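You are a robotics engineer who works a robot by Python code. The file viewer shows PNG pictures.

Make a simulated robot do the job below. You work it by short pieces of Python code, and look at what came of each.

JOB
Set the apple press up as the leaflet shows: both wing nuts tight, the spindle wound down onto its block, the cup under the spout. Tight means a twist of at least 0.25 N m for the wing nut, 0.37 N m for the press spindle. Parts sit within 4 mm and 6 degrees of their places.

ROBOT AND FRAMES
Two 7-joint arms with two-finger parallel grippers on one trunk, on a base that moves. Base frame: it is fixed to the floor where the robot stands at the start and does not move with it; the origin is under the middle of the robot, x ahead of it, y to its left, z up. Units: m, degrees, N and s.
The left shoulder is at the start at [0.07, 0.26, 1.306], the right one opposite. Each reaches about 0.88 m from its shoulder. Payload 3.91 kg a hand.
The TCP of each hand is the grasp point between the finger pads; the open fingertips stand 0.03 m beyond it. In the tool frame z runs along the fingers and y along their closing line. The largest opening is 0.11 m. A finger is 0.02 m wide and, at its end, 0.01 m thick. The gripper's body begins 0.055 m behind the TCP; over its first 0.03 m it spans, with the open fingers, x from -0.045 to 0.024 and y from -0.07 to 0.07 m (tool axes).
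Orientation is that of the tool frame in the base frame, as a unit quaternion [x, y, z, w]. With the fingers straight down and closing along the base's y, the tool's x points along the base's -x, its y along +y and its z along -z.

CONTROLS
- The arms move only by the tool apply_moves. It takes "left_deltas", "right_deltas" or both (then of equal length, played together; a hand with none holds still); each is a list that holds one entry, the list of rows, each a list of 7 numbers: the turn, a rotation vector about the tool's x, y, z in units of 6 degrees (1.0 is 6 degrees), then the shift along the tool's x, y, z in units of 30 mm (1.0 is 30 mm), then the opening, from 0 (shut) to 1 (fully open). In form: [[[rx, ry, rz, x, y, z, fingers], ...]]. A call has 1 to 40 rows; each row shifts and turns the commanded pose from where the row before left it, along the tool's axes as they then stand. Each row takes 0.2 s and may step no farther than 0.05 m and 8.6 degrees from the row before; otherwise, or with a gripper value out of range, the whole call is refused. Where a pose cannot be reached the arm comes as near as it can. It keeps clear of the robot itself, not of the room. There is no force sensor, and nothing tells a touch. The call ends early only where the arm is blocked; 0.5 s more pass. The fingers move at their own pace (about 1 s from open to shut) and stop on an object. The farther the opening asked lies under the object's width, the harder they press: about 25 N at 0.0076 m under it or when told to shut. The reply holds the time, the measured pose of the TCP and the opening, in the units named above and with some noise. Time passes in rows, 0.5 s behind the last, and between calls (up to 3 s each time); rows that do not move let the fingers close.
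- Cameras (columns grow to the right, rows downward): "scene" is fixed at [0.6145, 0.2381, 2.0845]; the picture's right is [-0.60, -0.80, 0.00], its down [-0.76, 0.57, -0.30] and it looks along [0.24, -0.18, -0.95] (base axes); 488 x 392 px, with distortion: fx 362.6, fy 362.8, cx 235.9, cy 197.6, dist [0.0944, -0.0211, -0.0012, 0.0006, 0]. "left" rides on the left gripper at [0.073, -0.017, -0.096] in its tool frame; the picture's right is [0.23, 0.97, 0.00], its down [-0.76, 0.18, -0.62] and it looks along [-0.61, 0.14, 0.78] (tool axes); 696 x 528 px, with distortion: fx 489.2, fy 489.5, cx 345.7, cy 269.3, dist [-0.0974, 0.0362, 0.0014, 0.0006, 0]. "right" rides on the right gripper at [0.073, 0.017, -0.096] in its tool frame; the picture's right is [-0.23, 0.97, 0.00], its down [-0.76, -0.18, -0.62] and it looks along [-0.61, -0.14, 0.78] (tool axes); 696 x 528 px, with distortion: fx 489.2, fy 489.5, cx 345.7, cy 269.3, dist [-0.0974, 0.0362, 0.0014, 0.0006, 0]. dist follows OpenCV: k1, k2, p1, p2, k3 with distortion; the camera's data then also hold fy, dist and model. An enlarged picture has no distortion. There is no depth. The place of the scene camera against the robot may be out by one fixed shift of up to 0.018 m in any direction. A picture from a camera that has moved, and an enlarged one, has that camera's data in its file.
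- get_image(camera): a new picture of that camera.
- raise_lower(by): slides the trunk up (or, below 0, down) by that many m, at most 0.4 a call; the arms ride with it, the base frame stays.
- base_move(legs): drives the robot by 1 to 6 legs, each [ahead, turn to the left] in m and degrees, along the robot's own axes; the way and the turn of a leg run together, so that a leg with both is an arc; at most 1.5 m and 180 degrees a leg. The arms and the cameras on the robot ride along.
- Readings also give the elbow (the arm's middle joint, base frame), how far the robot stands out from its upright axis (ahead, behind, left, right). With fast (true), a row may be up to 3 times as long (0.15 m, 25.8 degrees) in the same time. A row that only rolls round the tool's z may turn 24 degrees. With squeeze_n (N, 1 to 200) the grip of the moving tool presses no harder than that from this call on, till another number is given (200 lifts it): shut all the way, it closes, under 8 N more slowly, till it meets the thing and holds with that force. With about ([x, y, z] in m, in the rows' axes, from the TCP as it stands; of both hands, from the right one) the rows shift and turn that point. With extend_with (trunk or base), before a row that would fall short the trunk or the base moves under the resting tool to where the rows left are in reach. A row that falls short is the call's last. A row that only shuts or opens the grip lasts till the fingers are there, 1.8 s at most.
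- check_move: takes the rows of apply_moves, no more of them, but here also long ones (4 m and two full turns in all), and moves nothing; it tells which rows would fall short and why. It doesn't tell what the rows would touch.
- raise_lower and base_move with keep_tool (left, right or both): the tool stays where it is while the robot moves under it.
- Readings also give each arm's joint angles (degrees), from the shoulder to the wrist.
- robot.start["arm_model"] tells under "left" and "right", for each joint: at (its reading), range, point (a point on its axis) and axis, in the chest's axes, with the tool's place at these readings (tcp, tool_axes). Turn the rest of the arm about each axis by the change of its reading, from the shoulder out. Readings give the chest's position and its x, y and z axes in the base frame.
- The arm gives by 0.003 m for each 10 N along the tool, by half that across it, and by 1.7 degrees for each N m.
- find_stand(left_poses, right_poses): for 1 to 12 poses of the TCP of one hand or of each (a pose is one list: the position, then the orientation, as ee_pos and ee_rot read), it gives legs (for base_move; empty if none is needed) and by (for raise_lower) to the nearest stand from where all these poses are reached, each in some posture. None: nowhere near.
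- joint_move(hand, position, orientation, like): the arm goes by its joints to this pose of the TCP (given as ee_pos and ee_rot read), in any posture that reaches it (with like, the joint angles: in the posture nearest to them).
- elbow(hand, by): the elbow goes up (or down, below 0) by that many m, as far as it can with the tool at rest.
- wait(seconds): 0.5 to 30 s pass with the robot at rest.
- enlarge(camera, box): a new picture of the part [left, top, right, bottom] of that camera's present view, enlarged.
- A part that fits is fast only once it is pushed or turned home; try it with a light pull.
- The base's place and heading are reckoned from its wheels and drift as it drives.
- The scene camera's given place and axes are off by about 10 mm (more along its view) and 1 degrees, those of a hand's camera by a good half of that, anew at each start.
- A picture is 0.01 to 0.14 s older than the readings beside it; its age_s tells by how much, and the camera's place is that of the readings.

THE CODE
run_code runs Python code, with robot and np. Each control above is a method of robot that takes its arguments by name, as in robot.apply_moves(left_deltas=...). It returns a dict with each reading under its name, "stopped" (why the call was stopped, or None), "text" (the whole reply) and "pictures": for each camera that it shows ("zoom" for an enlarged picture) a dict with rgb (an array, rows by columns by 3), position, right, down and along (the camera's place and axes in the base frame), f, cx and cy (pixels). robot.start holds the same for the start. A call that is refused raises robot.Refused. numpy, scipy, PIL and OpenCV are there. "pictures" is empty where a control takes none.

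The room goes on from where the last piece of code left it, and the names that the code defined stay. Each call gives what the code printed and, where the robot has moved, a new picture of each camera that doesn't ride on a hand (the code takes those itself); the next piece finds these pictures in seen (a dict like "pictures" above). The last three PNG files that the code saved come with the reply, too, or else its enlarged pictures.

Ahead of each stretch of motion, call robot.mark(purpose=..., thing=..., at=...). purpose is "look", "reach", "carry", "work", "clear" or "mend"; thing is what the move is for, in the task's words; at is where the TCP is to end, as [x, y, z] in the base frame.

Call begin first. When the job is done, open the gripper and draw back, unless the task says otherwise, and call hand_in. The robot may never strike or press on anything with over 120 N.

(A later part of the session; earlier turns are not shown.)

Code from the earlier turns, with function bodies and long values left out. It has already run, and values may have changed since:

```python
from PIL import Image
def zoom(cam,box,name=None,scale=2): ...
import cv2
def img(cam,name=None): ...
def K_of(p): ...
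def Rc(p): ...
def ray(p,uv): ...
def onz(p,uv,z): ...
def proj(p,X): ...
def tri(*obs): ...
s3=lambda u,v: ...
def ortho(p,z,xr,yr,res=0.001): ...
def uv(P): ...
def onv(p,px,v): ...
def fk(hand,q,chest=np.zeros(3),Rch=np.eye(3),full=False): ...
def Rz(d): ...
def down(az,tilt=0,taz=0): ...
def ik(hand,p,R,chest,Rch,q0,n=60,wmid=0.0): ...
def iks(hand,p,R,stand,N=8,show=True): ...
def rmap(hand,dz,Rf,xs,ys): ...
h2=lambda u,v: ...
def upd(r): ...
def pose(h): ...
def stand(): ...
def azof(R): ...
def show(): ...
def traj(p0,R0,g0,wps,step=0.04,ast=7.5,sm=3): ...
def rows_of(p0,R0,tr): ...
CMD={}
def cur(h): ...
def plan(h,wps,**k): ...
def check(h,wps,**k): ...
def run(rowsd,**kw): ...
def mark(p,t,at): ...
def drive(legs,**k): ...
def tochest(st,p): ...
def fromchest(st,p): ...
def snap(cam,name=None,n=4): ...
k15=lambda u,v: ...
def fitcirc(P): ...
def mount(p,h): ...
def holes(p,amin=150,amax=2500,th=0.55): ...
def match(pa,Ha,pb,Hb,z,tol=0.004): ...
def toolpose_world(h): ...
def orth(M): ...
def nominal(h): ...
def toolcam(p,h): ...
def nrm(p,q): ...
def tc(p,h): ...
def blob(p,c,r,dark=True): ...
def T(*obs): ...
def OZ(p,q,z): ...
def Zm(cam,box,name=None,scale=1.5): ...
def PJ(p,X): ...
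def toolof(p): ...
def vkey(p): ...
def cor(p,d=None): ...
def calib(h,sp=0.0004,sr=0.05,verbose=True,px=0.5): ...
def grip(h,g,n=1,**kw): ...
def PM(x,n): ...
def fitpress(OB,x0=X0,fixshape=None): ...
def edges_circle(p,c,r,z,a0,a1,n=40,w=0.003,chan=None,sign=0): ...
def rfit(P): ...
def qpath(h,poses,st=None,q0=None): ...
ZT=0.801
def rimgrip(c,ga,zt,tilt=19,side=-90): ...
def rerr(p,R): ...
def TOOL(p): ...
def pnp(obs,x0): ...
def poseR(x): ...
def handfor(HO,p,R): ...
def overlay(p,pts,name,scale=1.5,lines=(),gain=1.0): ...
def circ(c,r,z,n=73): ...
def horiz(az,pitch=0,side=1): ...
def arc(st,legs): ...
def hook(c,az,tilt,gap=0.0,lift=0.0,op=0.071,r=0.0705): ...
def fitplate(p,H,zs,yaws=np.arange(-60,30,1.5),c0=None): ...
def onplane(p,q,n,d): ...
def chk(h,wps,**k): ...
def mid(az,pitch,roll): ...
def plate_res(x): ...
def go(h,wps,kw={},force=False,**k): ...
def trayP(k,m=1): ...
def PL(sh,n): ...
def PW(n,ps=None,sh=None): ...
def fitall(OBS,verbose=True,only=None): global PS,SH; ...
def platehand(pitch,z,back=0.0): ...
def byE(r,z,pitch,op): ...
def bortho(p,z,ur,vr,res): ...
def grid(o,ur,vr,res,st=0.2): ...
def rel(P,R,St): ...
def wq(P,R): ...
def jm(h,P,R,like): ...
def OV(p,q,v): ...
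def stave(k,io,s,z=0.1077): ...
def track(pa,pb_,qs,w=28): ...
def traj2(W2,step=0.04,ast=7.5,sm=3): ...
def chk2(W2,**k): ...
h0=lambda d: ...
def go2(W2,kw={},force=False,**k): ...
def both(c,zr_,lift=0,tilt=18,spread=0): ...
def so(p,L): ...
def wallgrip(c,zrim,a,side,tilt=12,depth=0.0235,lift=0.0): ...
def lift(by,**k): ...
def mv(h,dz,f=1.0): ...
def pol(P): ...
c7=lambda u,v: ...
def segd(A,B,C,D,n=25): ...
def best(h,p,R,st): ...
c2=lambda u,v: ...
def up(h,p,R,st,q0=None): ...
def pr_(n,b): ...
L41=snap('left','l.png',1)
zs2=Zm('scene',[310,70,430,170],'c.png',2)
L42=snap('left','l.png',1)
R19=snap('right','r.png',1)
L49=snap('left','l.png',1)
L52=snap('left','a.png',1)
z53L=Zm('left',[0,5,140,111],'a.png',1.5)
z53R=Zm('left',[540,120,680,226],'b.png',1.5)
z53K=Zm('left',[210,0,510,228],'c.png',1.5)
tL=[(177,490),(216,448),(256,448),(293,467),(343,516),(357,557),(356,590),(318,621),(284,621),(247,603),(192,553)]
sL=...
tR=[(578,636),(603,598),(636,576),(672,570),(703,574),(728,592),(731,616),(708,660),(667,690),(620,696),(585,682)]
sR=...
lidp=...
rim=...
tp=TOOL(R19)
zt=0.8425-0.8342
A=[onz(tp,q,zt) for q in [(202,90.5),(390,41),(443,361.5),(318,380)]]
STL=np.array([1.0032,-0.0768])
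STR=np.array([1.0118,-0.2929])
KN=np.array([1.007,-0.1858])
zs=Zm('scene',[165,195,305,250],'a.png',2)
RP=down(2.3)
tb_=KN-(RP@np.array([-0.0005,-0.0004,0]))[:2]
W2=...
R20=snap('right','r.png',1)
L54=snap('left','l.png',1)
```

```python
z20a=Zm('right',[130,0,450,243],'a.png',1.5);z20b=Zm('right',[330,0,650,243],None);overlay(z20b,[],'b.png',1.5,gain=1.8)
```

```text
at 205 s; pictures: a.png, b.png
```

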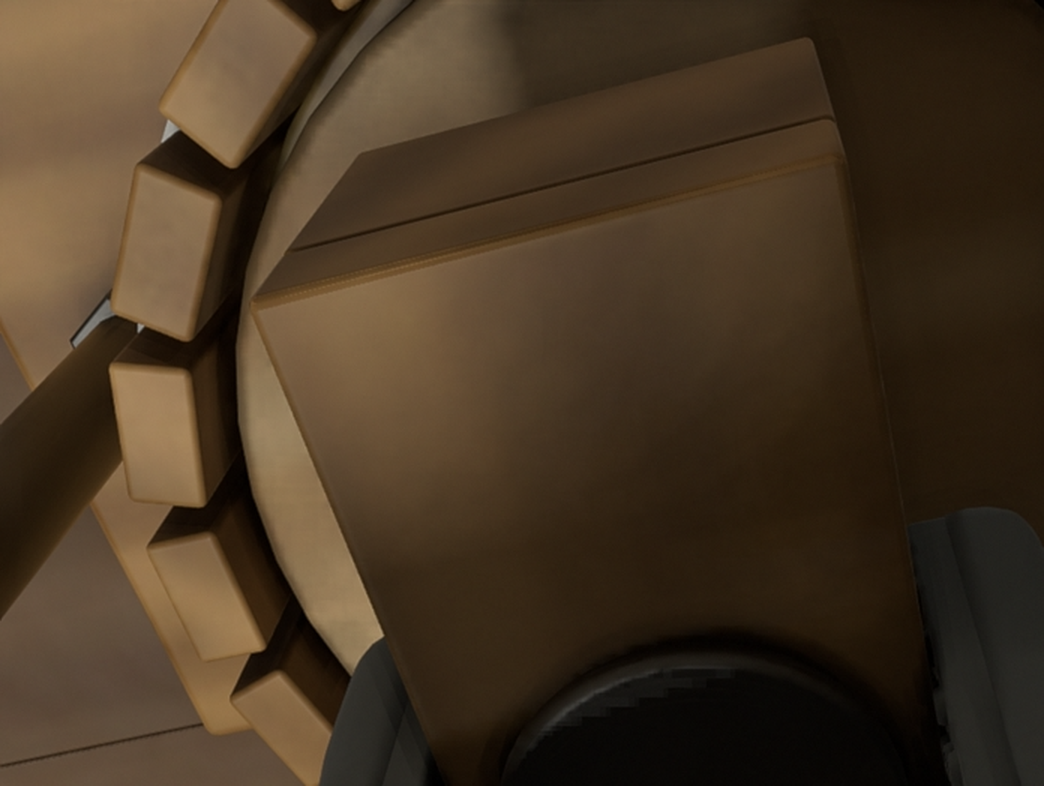

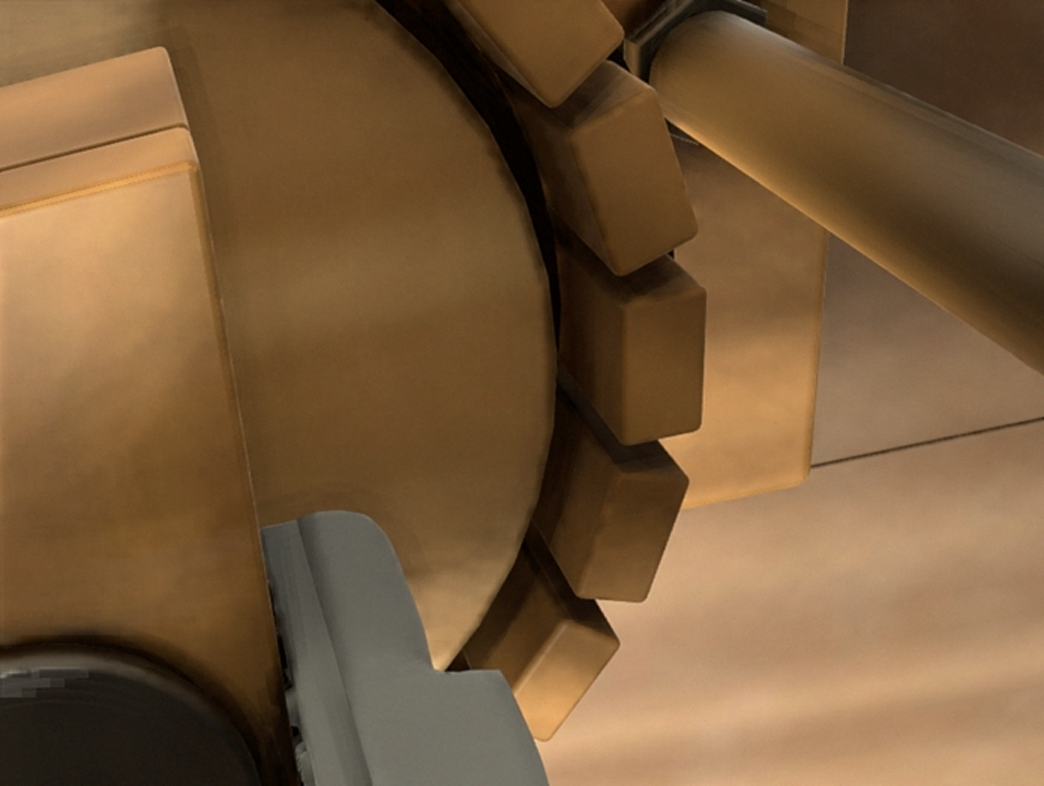

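```python
la=[(412,0),(362,46),(305,122),(270,200),(246,285),(236,350),(239,420),(252,495),(275,560),(305,617),(350,675)]
lb=[(375,0),(432,55),(487,125),(524,200),(547,280),(556,355),(552,425),(538,500),(512,570),(480,622),(445,668)]
ta,tb=TOOL(z20a),TOOL(z20b)
for d in (0.080,0.082,0.084):
    print(d,rfit([onz(ta,k15(*q),d) for q in la]+[onz(tb,k15(*q),d) for q in lb]))
print('world',rfit([OZ(z20a,k15(*q),0.981) for q in la]+[OZ(z20b,k15(*q),0.981) for q in lb]),toolof(z20a)[0])
# block: bottom corners and top corners of the near end
for d in (0.0405,0.0415,0.0425): print('bottom',d,onz(ta,k15(358,153),d),onz(ta,k15(811,37),d))
for d in (0.0073,0.0083,0.0093): print('top',d,onz(ta,k15(250,301),d),onz(ta,k15(846,155),d),onz(TOOL(R20),(443,361.5),d),onz(TOOL(R20),(318,380),d))
```

```text
0.08 (array([-0.0019,  0.0013]), np.float64(0.05597259078366502), np.float64(0.00016358062590095474), 22)
0.082 (array([-0.0027,  0.0011]), np.float64(0.05663840593345402), np.float64(0.00016552647935193847), 22)
0.084 (array([-0.0036,  0.0009]), np.float64(0.05730422108324307), np.float64(0.00016747233280291928), 22)
world (array([ 1.0061, -0.1864]), np.float64(0.05625775166402945), np.float64(0.00011966998990123171), 20) [ 1.0077 -0.1854  1.0618]
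bottom 0.0405 [ 0.0459 -0.0177  0.0405] [0.0458 0.0188 0.0405]
bottom 0.0415 [ 0.0458 -0.0179  0.0415] [0.0456 0.0188 0.0415]
bottom 0.0425 [ 0.0456 -0.0182  0.0425] [0.0454 0.0189 0.0425]
top 0.0073 [ 0.0451 -0.0187  0.0073] [0.045  0.0189 0.0073] [-0.045   0.0185  0.0073] [-0.0447 -0.0194  0.0073]
top 0.0083 [ 0.0449 -0.0191  0.0083] [0.0448 0.0189 0.0083] [-0.0461  0.0185  0.0083] [-0.0458 -0.0198  0.0083]
top 0.0093 [ 0.0447 -0.0195  0.0093] [0.0445 0.019  0.0093] [-0.0473  0.0186  0.0093] [-0.047  -0.0201  0.0093]
at 205 s; pictures: none, as the robot has not moved
```

```python
p,R=cur('right');d=R@np.array([-0.0023,0.001,0]);pb=p+d
go('right',[(pb-[0,0,0.008],R,0.0,0.008),(pb-[0,0,0.026],R,0.0,0.006)]);show()
R21=snap('right','r.png',1)
```

```text
err mm [ 1.2 -0.2  0.3] deg [ 0.04 -0.23 -0.05] open 0.0377
left [0.7854 0.2918 0.9601] az 92.38 z [-0.0028 -0.0005 -1.    ] open 0.0663 [75.6, 69.9, -120.1, 119.0, -52.3, -24.0, 50.8] elbow [0.71 0.47 1.37]
right [ 1.0064 -0.1875  1.0363] az 2.25 z [ 0.0039  0.0007 -1.    ] open 0.0377 [89.1, -7.4, -119.9, 59.3, -63.2, 13.7, -28.0] elbow [ 0.85 -0.34  1.4 ]
stand [ 0.4306 -0.1109 -6.35    1.4164] t 206.5 stopped None
at 206 s; pictures: scene, r.png
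```

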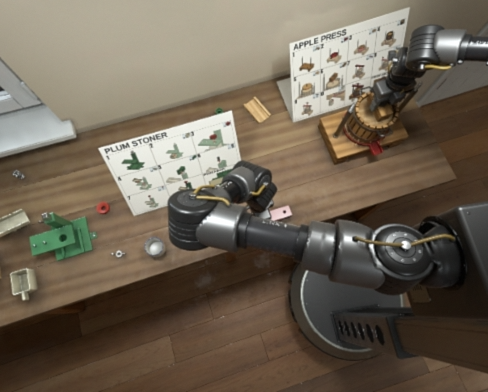

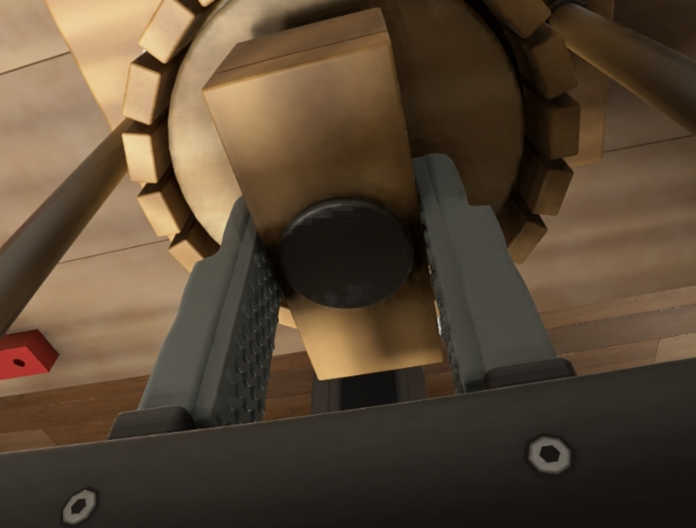

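```python
p,R=cur('right')
go('right',[((p[0],p[1],1.0185),R,0.0,0.006)]);show()
R22=snap('right','r.png',1);print(toolof(R22)[0])
```

```text
err mm [ 0.3 -0.3  5.9] deg [ 0.04 -0.23 -0.05] open 0.0377
left [0.7847 0.2933 0.9607] az 92.38 z [-0.0028 -0.0005 -1.    ] open 0.0663 [75.5, 69.9, -120.1, 118.9, -52.2, -24.0, 50.8] elbow [0.71 0.47 1.37]
right [ 1.0056 -0.1876  1.0244] az 2.25 z [ 0.0039  0.0007 -1.    ] open 0.0377 [87.5, -8.2, -120.8, 56.9, -62.4, 13.9, -29.1] elbow [ 0.85 -0.34  1.39]
stand [ 0.4306 -0.1109 -6.35    1.4175] t 207.6 stopped None
[ 1.0064 -0.1872  1.0234]
at 208 s; pictures: scene, r.png
```

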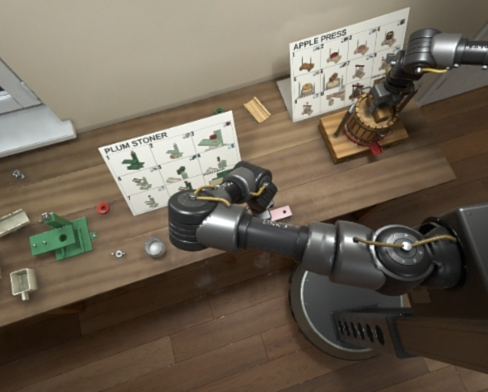

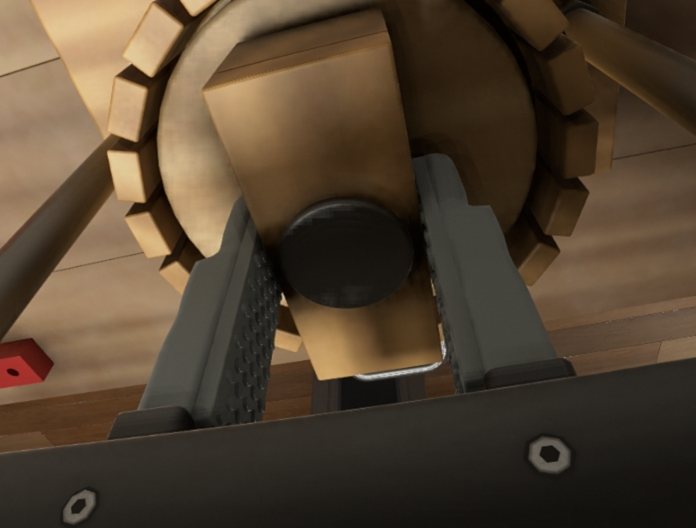

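```python
z54=Zm('left',[160,0,560,303],'a.png',1.5)
print(T((L49,(94,178)),(L54,(311.5,267)),(R21,(19,363))))
```

```text
(array([0.7907, 0.1792, 0.8237]), [0.0004, 0.0002, 0.0005])
at 208 s; pictures: a.png
```

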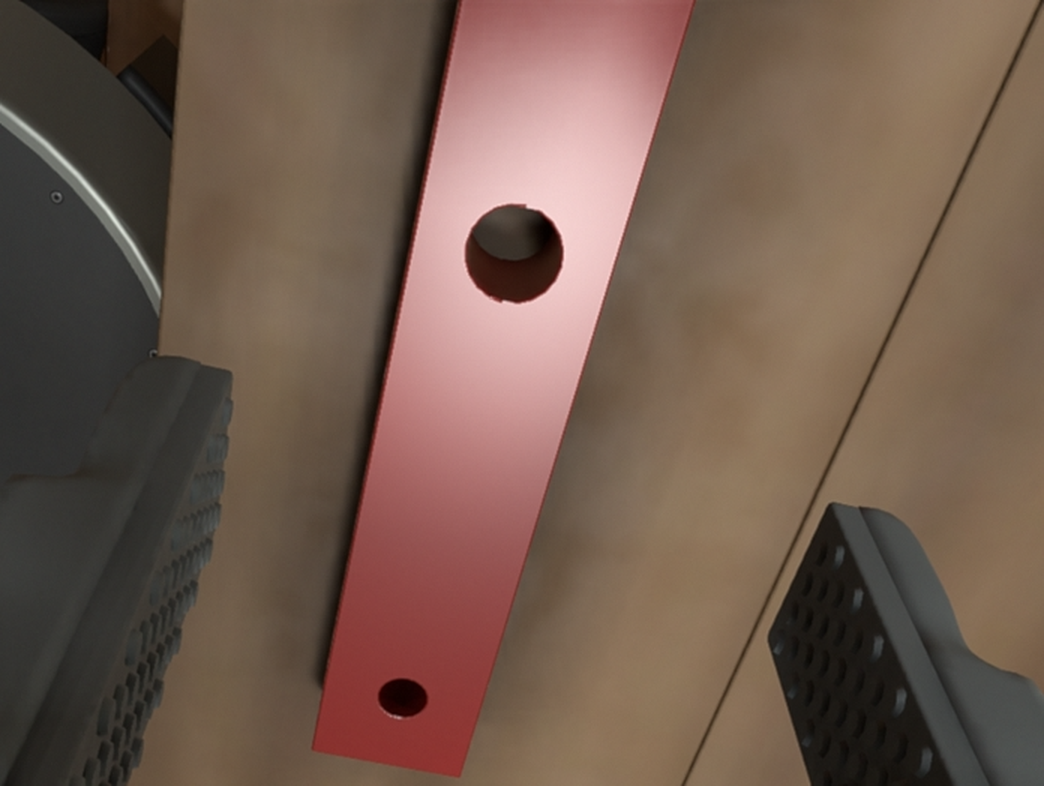

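```python
ch=[(465,255),(514,204),(563,253),(514,303),(479,219),(549,218),(549,288),(479,289)];eh=[(379,697),(403,678),(427,698),(402,718),(386,683),(420,684),(419,712),(385,711)]
for z in (0.819,0.821,0.823):
    a=fitcirc([OZ(z54,k15(*q),z) for q in ch]);b=fitcirc([OZ(z54,k15(*q),z) for q in eh]);A=[OZ(z54,k15(*q),z) for q in [(458,0),(312,750),(460,777),(694,0)]]
    d=a[0]-b[0];print(z,a,b,'dist %.4f'%np.linalg.norm(d),'yaw %.2f'%np.degrees(np.arctan2(d[1],d[0])),[np.degrees(np.arctan2(*(x)[1::-1])).round(2) for x in (A[0]-A[1],A[3]-A[2])],'w %.4f'%np.linalg.norm(A[1]-A[2]))
print('hole bottom',fitcirc([OZ(z54,k15(*q),ZT) for q in [(472,232),(485,250),(515,261),(545,252),(559,235)]]))
```

```text
0.819 (array([0.7864, 0.2856]), np.float64(0.009314331362814194), np.float64(2.622172366957835e-05)) (array([0.7904, 0.1756]), np.float64(0.00603741016135719), np.float64(0.00017059485447791677)) dist 0.1102 yaw 92.09 [np.float64(92.26), np.float64(92.19)] w 0.0384
0.821 (array([0.7862, 0.2863]), np.float64(0.00923472384040208), np.float64(2.5997612418524688e-05)) (array([0.7901, 0.1771]), np.float64(0.005985809757020597), np.float64(0.00016913681812827215)) dist 0.1092 yaw 92.09 [np.float64(92.26), np.float64(92.19)] w 0.0381
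0.823 (array([0.786 , 0.2869]), np.float64(0.009155116317980133), np.float64(2.577350116747053e-05)) (array([0.7899, 0.1787]), np.float64(0.005934209352670841), np.float64(0.00016767878177863512)) dist 0.1083 yaw 92.09 [np.float64(92.26), np.float64(92.19)] w 0.0378
hole bottom (array([0.7863, 0.2883]), np.float64(0.009779720254490412), np.float64(5.0188582596400364e-05))
at 208 s; pictures: none, as the robot has not moved
```

```python
CB=np.array([0.786,0.2869]);RCB=down(92.2)
mark('clear','block',(1.0,-0.40,1.17))
p,R=cur('right');run({'right':[[0,0,0,0,0,-0.004/0.03,0.0],[0,0,0,0,0,0,0.55]]});CMD['right']=(p+[0,0,0.004],R)
R23=snap('right','a.png',1)
mark('reach','crossbar',(*CB,0.834))
W2={'left':[((*CB,0.91),RCB,0.6),((*CB,0.86),RCB,0.58),((*CB,0.834),RCB,0.56)],
    'right':[((p[0],p[1],1.075),R,0.55),((p[0],-0.21,1.155),R,0.55),((1.0,-0.40,1.17),R,0.55)]}
go2(W2);show()
R24=snap('right','r.png',1);L55=snap('left','l.png',1)
```

```text
left err mm [ 0.5  1.7 -0.6] deg [-0.19  0.13 -0.3 ] open 0.0619
right err mm [-0.1  0.3  1.1] deg [ 0.02 -0.11 -0.05] open 0.0606
left [0.7865 0.2886 0.8334] az 91.90 z [-0.0023 -0.0033 -1.    ] open 0.0619 [59.4, 58.5, -122.7, 99.1, -32.2, -23.1, 40.9] elbow [0.74 0.43 1.29]
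right [ 0.9999 -0.3997  1.1711] az 2.25 z [ 0.002   0.0004 -1.    ] open 0.0606 [106.8, 21.5, -119.8, 82.4, -68.5, 18.5, -38.0] elbow [ 0.81 -0.53  1.51]
stand [ 0.4306 -0.1109 -6.35    1.4141] t 211.3 stopped None
at 211 s; pictures: scene, a.png, r.png, l.png
```

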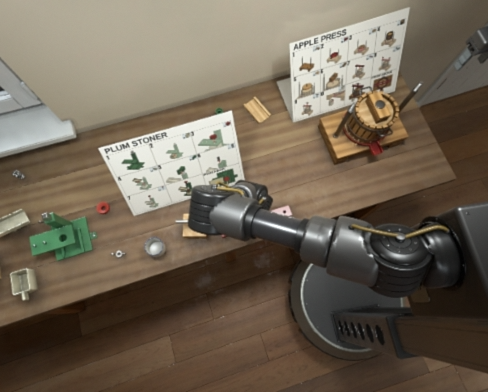

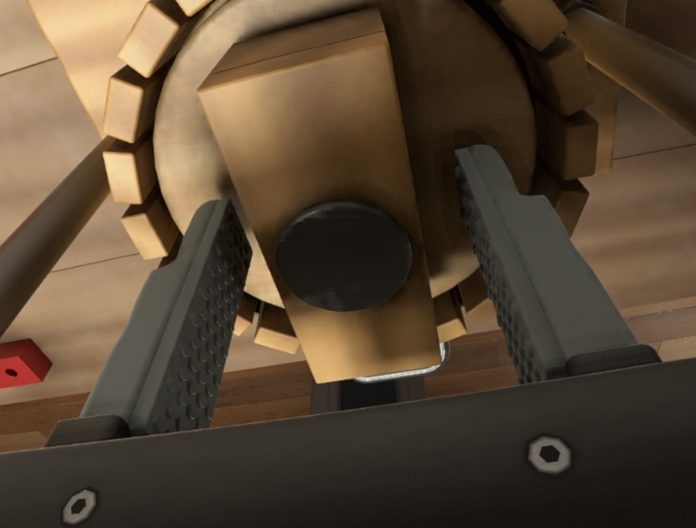

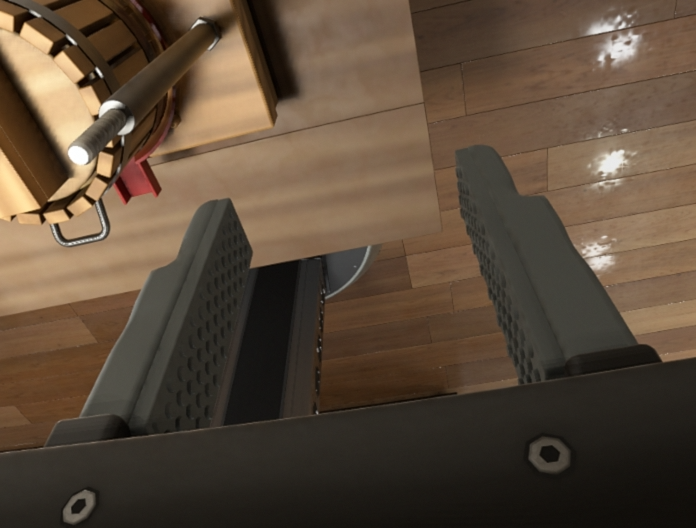

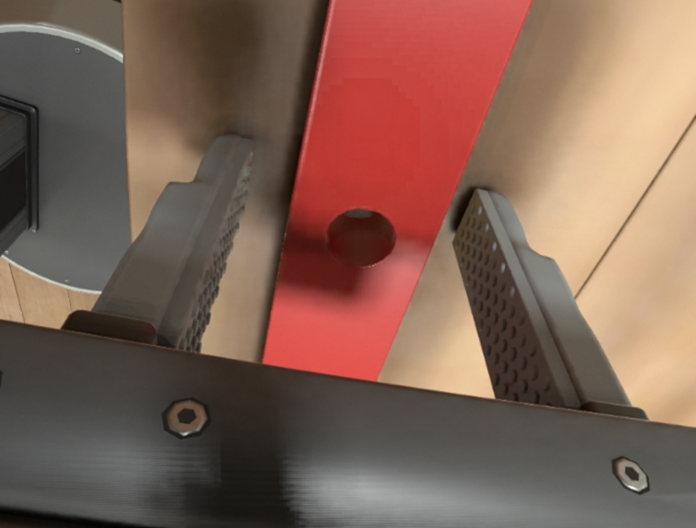

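```python
print(onz(TOOL(L55),(361.5,237),0.0105))
z24=Zm('right',[0,60,200,212],'a.png',1.5)
grip('left',0.0);L56=snap('left',None,1)
p,R=cur('left');mark('carry','crossbar',(p[0],p[1],0.875));go('left',[((p[0],p[1],0.875),R,0.0,0.02)]);show()
L57=snap('left','l.png',1)
print(np.abs(L56['rgb'][150:330,290:420].astype(int)-L57['rgb'][150:330,290:420]).mean())
```

```text
[-0.0013  0.0004  0.0105]
opening 0.0377
err mm [1.4 2.3 0. ] deg [-0.09  0.06 -0.24] open 0.0377
left [0.7874 0.2892 0.875 ] az 91.96 z [-0.0011 -0.0016 -1.    ] open 0.0377 [64.0, 62.7, -121.3, 106.4, -38.5, -24.6, 43.3] elbow [0.73 0.44 1.31]
right [ 1.0002 -0.3991  1.1711] az 2.25 z [ 0.002   0.0004 -1.    ] open 0.0606 [106.8, 21.4, -119.8, 82.4, -68.5, 18.5, -38.0] elbow [ 0.81 -0.53  1.51]
stand [ 0.4306 -0.1109 -6.35    1.4149] t 214.0 stopped None
5.011452991452991
at 214 s; pictures: scene, a.png, l.png
```

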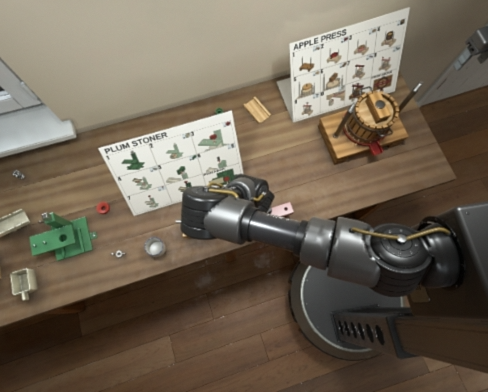

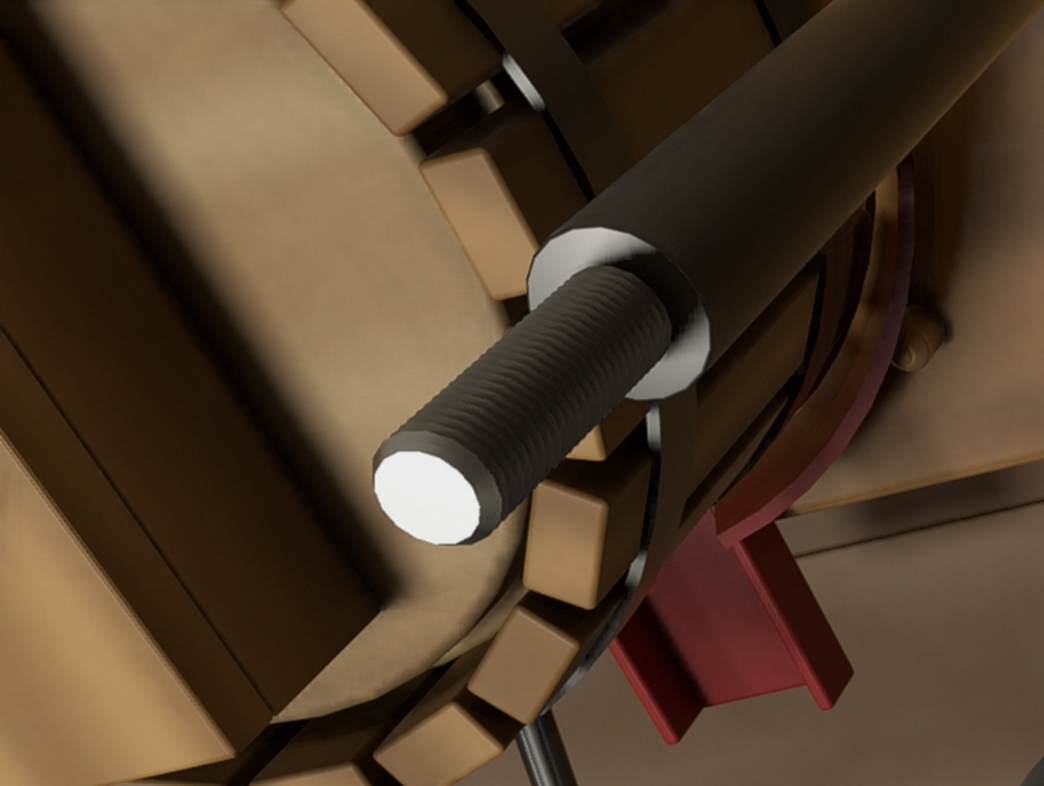

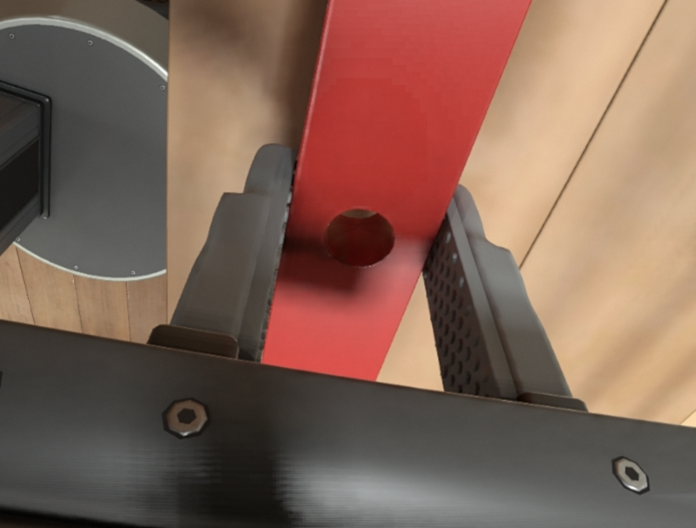

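```python
def edgepts(p,a,b,n=12,w=6,chan=(1,-0.5,-0.5)):
    im=cv2.GaussianBlur(p['rgb'].astype('f4'),(0,0),0.8)@np.array(chan,'f4');a=np.array(a,float);b=np.array(b,float);t=(b-a)/np.linalg.norm(b-a);nn=np.array([-t[1],t[0]]);out=[]
    for f in np.linspace(0,1,n):
        q=(a+(b-a)*f+np.linspace(-w,w,49)[:,None]*nn).astype('f4');v=cv2.remap(im,q[None,:,0],q[None,:,1],cv2.INTER_CUBIC)[0];g=np.abs(np.gradient(v));out.append(q[g[2:-2].argmax()+2])
    return np.array(out)
tp=TOOL(L57)
for d in (0.0095,0.0105,0.0115):
    o=[]
    for a,b in [((327,4),(263,355)),((529,4),(377,372))]:
        P=np.array([onz(tp,q,d) for q in edgepts(L57,a,b,30)]);k=np.polyfit(P[:,0],P[:,1],1);r=np.abs(P[:,1]-np.polyval(k,P[:,0]));P=P[r<np.percentile(r,75)];k=np.polyfit(P[:,0],P[:,1],1);o.append((np.degrees(k[0]).round(2),k[1].round(4)))
    print(d,o,onz(tp,(359.5,237),d))
print('stud R by right cam',fitcirc([OZ(z24,k15(*q),1.0865) for q in [(375,483),(388,455),(410,451),(445,462),(472,488),(481,515),(468,538),(440,544),(405,532),(382,508)]]))
MID=(STL+STR)/2;RX=down(92.28)
```

```text
0.0095 [(np.float64(-0.19), np.float64(-0.0191)), (np.float64(-0.04), np.float64(0.0185))] [-0.0008 -0.0003  0.0095]
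0.0105 [(np.float64(-0.19), np.float64(-0.0192)), (np.float64(-0.04), np.float64(0.0188))] [-0.0014 -0.0001  0.0105]
0.0115 [(np.float64(-0.19), np.float64(-0.0192)), (np.float64(-0.04), np.float64(0.0192))] [-0.0021  0.0001  0.0115]
stud R by right cam (array([ 1.01  , -0.2944]), np.float64(0.003971431471774975), np.float64(4.9220676265585225e-05))
at 214 s; pictures: none, as the robot has not moved
```

```python
RX=down(92.2);tx=MID-(RX@np.array([-0.0014,-0.0002,0]))[:2];print(tx)
W=[((0.82,0.20,1.0),RX,0.0),((0.90,-0.01,1.135),RX,0.0),((tx[0]-0.01,tx[1]+0.02,1.142),RX,0.0),((*tx,1.127),RX,0.0,0.012)]
print(chk('left',W));mark('carry','crossbar',(*tx,1.079));go('left',W);show()
L58=snap('left','l.png',1);R25=snap('right','r.png',1);z25=Zm('right',[0,110,200,262],'a.png',1.5)
```

```text
[ 1.0076 -0.1834]
(20, 'every row is in reach')
err mm [-2.3  0.3  0.9] deg [ 0.03 -0.16 -0.24] open 0.0377
left [ 1.0053 -0.1831  1.1279] az 91.96 z [ 0.0028  0.0005 -1.    ] open 0.0377 [99.7, -9.0, -117.3, 63.5, -67.9, 21.0, 82.5] elbow [0.88 0.02 1.46]
right [ 1.0015 -0.3995  1.1702] az 2.25 z [ 0.002   0.0004 -1.    ] open 0.0606 [107.1, 21.4, -120.1, 82.5, -68.3, 18.8, -37.9] elbow [ 0.81 -0.52  1.5 ]
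stand [ 0.4306 -0.1109 -6.35    1.4131] t 219.3 stopped None
at 219 s; pictures: scene, l.png, r.png, a.png
```

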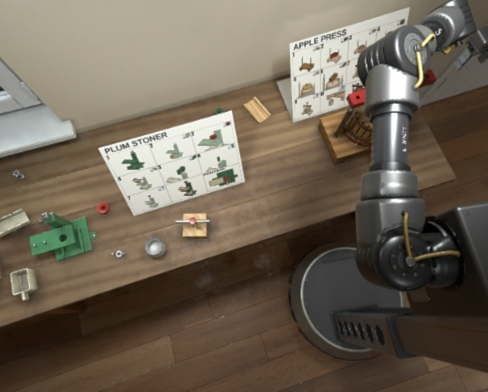

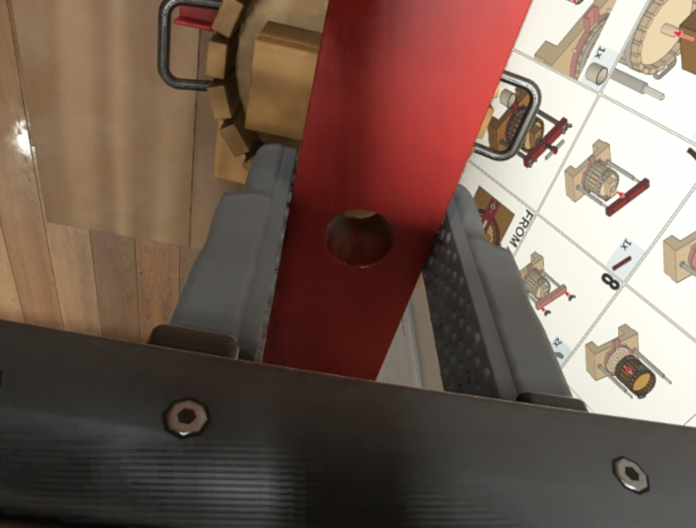

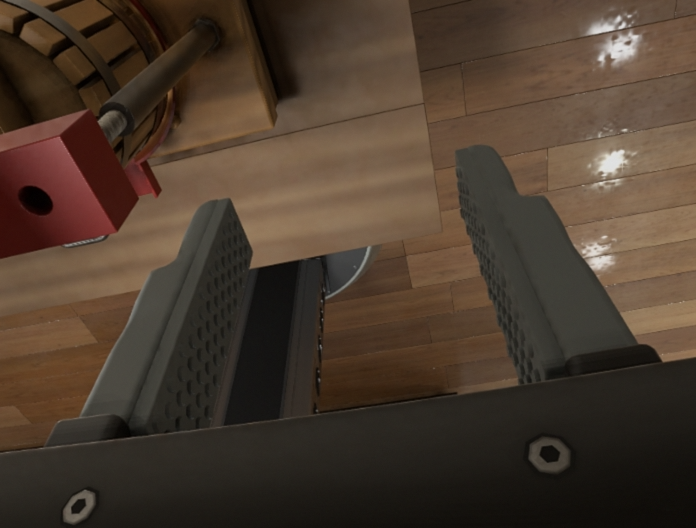

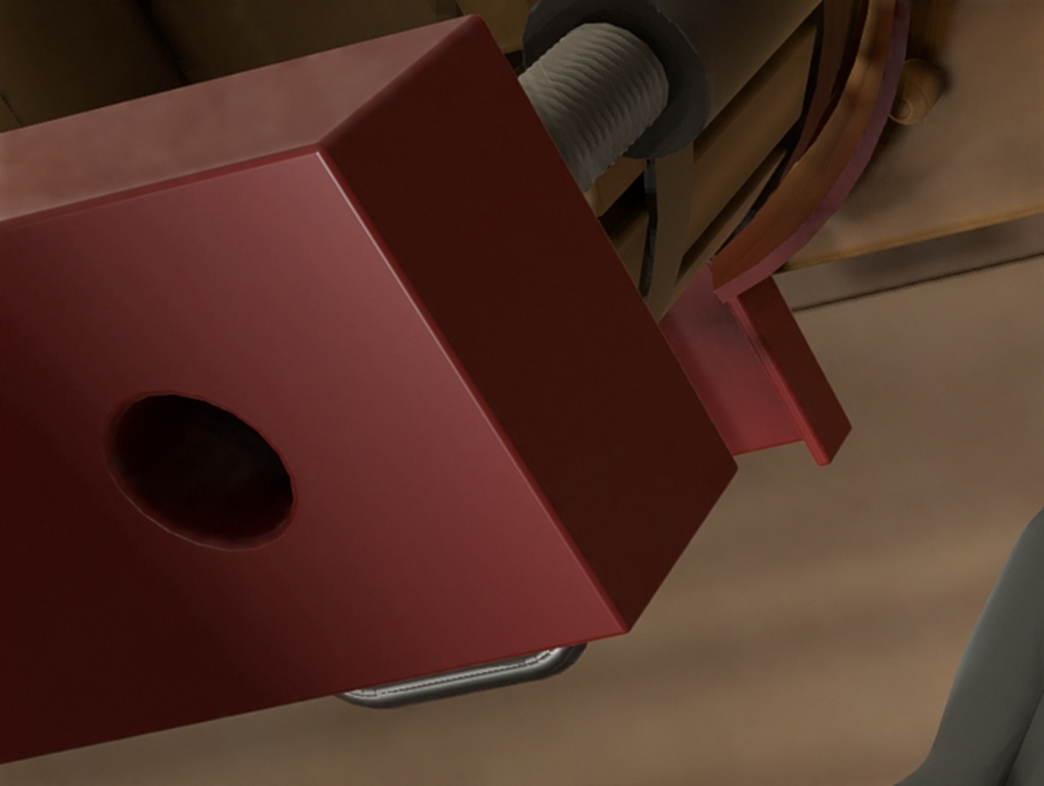

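```python
hp=[(107,440),(120,405),(165,391),(225,408),(275,448),(298,495),(283,533),(235,549),(175,532),(125,488)]
# stud in z25's own pose: reuse pixel data of z24, shifted by the shoulder/peg image shift
def via(pa,q,pb):  # pixel of pa -> pixel of pb (same camera pose assumed)
    o,d=ray(TOOL(pa),q);return proj(TOOL(pb),o+d*0.2)[0]
print('peg',(via(z24,k15(910,353),z25)+.5)*1.5-.5,'seen (908,106); spout',(via(z24,k15(829,710),z25)+.5)*1.5-.5,'seen (826,465)')
stp=[(375,483),(388,455),(410,451),(445,462),(472,488),(481,515),(468,538),(440,544),(405,532),(382,508)]
sq=[via(z24,k15(*q),z25)+np.array([-2,0])/1.5 for q in stp]
for zt in (1.0865,):
    print('stud',fitcirc([OZ(z25,q,zt) for q in sq]))
shp=[(524,35),(550,0),(697,45),(711,88),(706,125),(688,148),(660,158),(630,157)]
for z in (1.0455,1.0465): print('shoulder',z,fitcirc([OZ(z25,k15(*q),z) for q in shp]))
for z in (1.115,1.117,1.119):
    A=[OZ(z25,k15(*q),z) for q in [(322,149),(628,631),(0,764),(0,219)]];B=[OZ(z25,k15(*q),z-0.022) for q in [(476,14),(738,467)]]
    print(z,fitcirc([OZ(z25,k15(*q),z) for q in hp]),'w %.4f %.4f'%(np.linalg.norm(A[0]-A[1]),np.linalg.norm(B[0]-B[1])),np.round(A[0]-B[0],4),np.round(A[1]-B[1],4),[np.degrees(np.arctan2(*(x)[1::-1])).round(2) for x in (A[3]-A[0],A[2]-A[1])])
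print(toolof(L58)[0],azof(toolof(L58)[1]))
zs3=Zm('scene',[325,75,405,139],'b.png',2)
```

```text
peg [907.7912 102.389 ] seen (908,106); spout [826.2286 461.8688] seen (826,465)
stud (array([ 1.0112, -0.2958]), np.float64(0.003919136997689433), np.float64(4.7954978189691643e-05))
shoulder 1.0455 (array([ 1.0098, -0.2949]), np.float64(0.008205053241861038), np.float64(0.00012674741280656971))
shoulder 1.0465 (array([ 1.0101, -0.2955]), np.float64(0.008166226782008247), np.float64(0.0001261476417655939))
1.115 (array([ 1.0085, -0.2918]), np.float64(0.006137220431141331), np.float64(7.45086351786873e-05)) w 0.0373 0.0372 [-0.0007  0.0007  0.022 ] [-0.0008  0.0009  0.022 ] [np.float64(90.71), np.float64(92.25)]
1.117 (array([ 1.0093, -0.2935]), np.float64(0.0060506748589648765), np.float64(7.345793274183345e-05)) w 0.0368 0.0367 [-0.0006  0.0005  0.022 ] [-0.0007  0.0007  0.022 ] [np.float64(90.71), np.float64(92.25)]
1.119 (array([ 1.0102, -0.2952]), np.float64(0.0059641292868588295), np.float64(7.24072303049303e-05)) w 0.0362 0.0363 [-0.0005  0.0003  0.022 ] [-0.0005  0.0005  0.022 ] [np.float64(90.71), np.float64(92.25)]
[ 1.0061 -0.1821  1.1284] 92.0938439843709
at 219 s; pictures: b.png
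```

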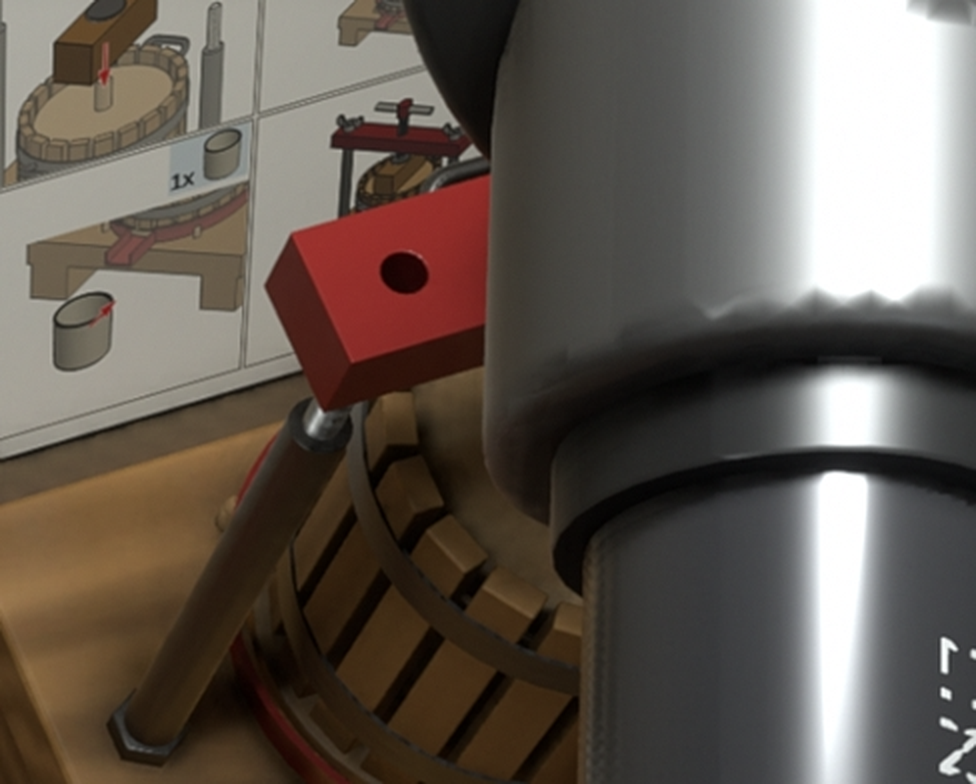

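```python
h=OZ(zs3,c2(404,272),1.118);t=OZ(zs2,c2(373,259),1.0865);tr_=OZ(zs2,c2(875,109),1.0865);d=t-tr_
print(h,t,h-t,'scene yaw of studs',np.degrees(np.arctan2(d[1],d[0])),np.linalg.norm(d))
A=[OZ(zs3,c2(*q),1.118) for q in [(293,234),(490,176),(351,362),(485,322)]];print([np.degrees(np.arctan2(*(x)[1::-1])).round(2) for x in (A[0]-A[1],A[2]-A[3])])
print('shoulder',OZ(zs3,c2(322,425),1.046),OZ(zs2,c2(342,315),1.046))
```

```text
[ 0.9558 -0.0973  1.118 ] [ 0.9556 -0.0969  1.0865] [ 0.0002 -0.0004  0.0315] scene yaw of studs 90.9351193868742 0.21654311426624345
[np.float64(90.83), np.float64(90.9)]
shoulder [ 0.9554 -0.0979  1.046 ] [ 0.9546 -0.0959  1.046 ]
at 219 s; pictures: none, as the robot has not moved
```

```python
p,R=cur('left');pb=p+[0.0011,-0.0012,0]
go('left',[(pb-[0,0,0.004],R,0.0,0.004),(pb-[0,0,0.016],R,0.0,0.004)]);show()
L59=snap('left','l.png',1);R26=snap('right','r.png',1);print(toolof(L59)[0])
```

```text
err mm [-0.8  2.   0.5] deg [ 0.03 -0.16 -0.24] open 0.0377
left [ 1.0079 -0.1826  1.1115] az 91.96 z [ 0.0028  0.0005 -1.    ] open 0.0377 [97.9, -9.4, -118.0, 62.2, -67.0, 20.1, 82.0] elbow [0.88 0.01 1.45]
right [ 1.0016 -0.3997  1.1702] az 2.25 z [ 0.0036  0.0027 -1.    ] open 0.0606 [107.1, 21.4, -120.1, 82.5, -68.3, 18.8, -37.9] elbow [ 0.81 -0.52  1.5 ]
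stand [ 0.4306 -0.1109 -6.35    1.4131] t 221.0 stopped None
[ 1.008  -0.1826  1.112 ]
at 221 s; pictures: scene, l.png, r.png
```

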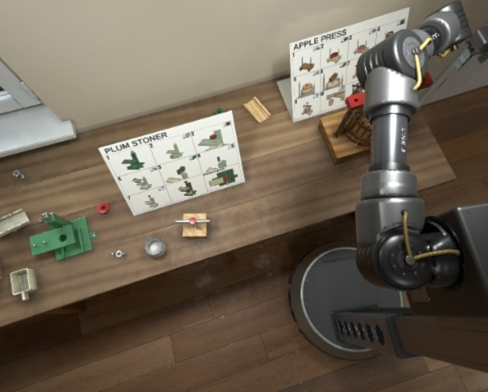

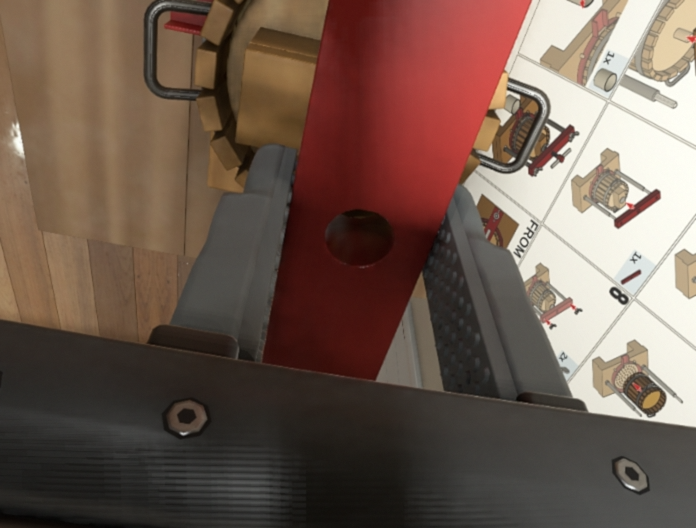

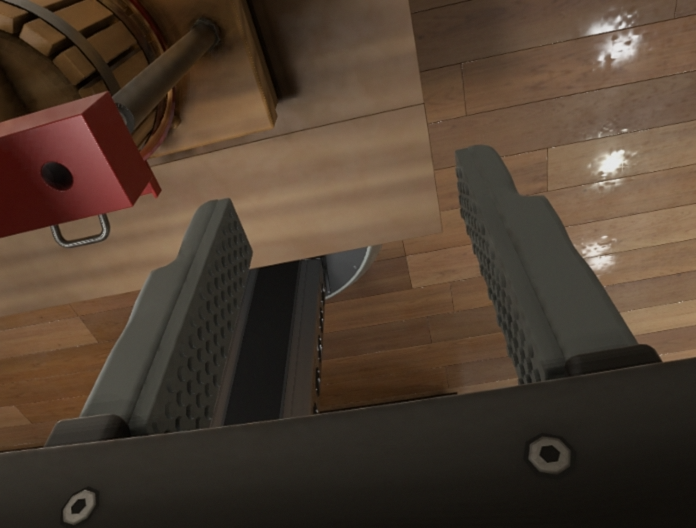

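```python
p,R=cur('left')
go('left',[((p[0],p[1],1.09),R,0.0,0.008),((p[0],p[1],1.0765),R,0.0,0.005)]);show()
L60=snap('left','l.png',1);R27=snap('right','r.png',1);print(toolof(L60)[0])
```

```text
err mm [-1.5  1.7  3. ] deg [-0.13 -0.19 -0.24] open 0.0377
left [ 1.0073 -0.183   1.0795] az 91.96 z [ 0.0033 -0.0023 -1.    ] open 0.0377 [94.3, -10.1, -119.4, 59.7, -65.2, 18.3, 81.0] elbow [0.88 0.01 1.43]
right [ 1.001  -0.3996  1.1705] az 2.25 z [ 0.002   0.0004 -1.    ] open 0.0606 [107.1, 21.4, -120.1, 82.5, -68.3, 18.7, -37.9] elbow [ 0.81 -0.52  1.5 ]
stand [ 0.4306 -0.1109 -6.35    1.4133] t 222.9 stopped None
[ 1.0067 -0.1829  1.0801]
at 223 s; pictures: scene, l.png, r.png
```

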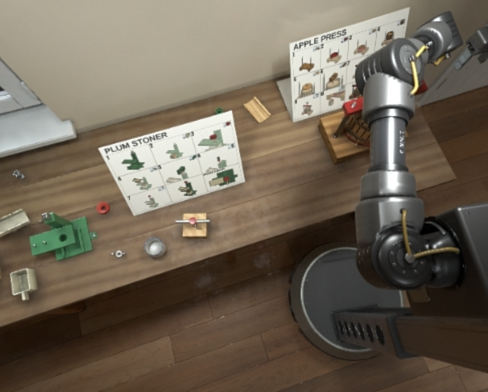

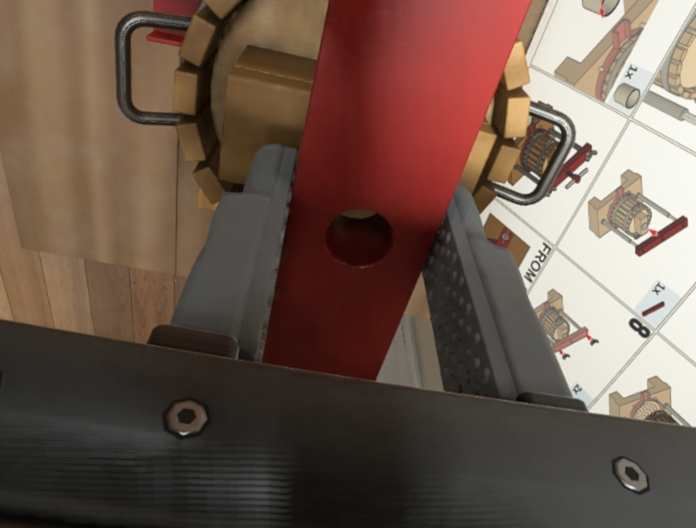

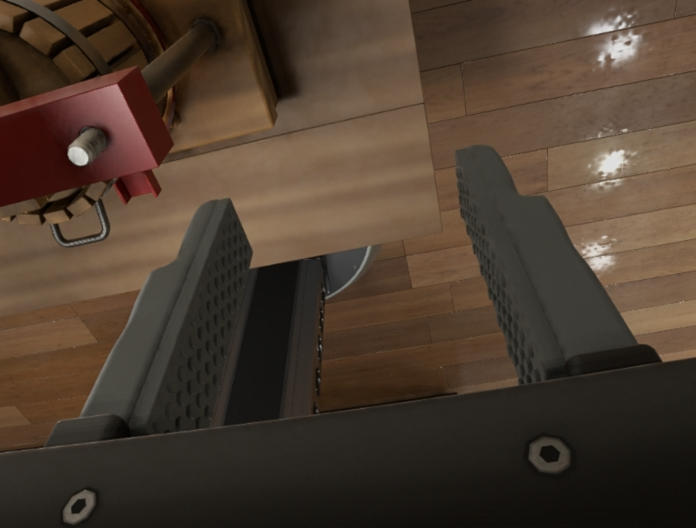

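```python
zs4=Zm('scene',[5,195,115,283],'a.png',2)
def crop(p,box,name,s):
    im=p['rgb'][box[1]:box[3],box[0]:box[2]];Image.fromarray(cv2.resize(im,None,fx=s,fy=s,interpolation=cv2.INTER_CUBIC)).save(name)
crop(L41,(420,90,696,400),'b.png',3);crop(L42,(450,0,696,180),'c.png',4)
```

```text
at 223 s; pictures: a.png, b.png, c.png
```

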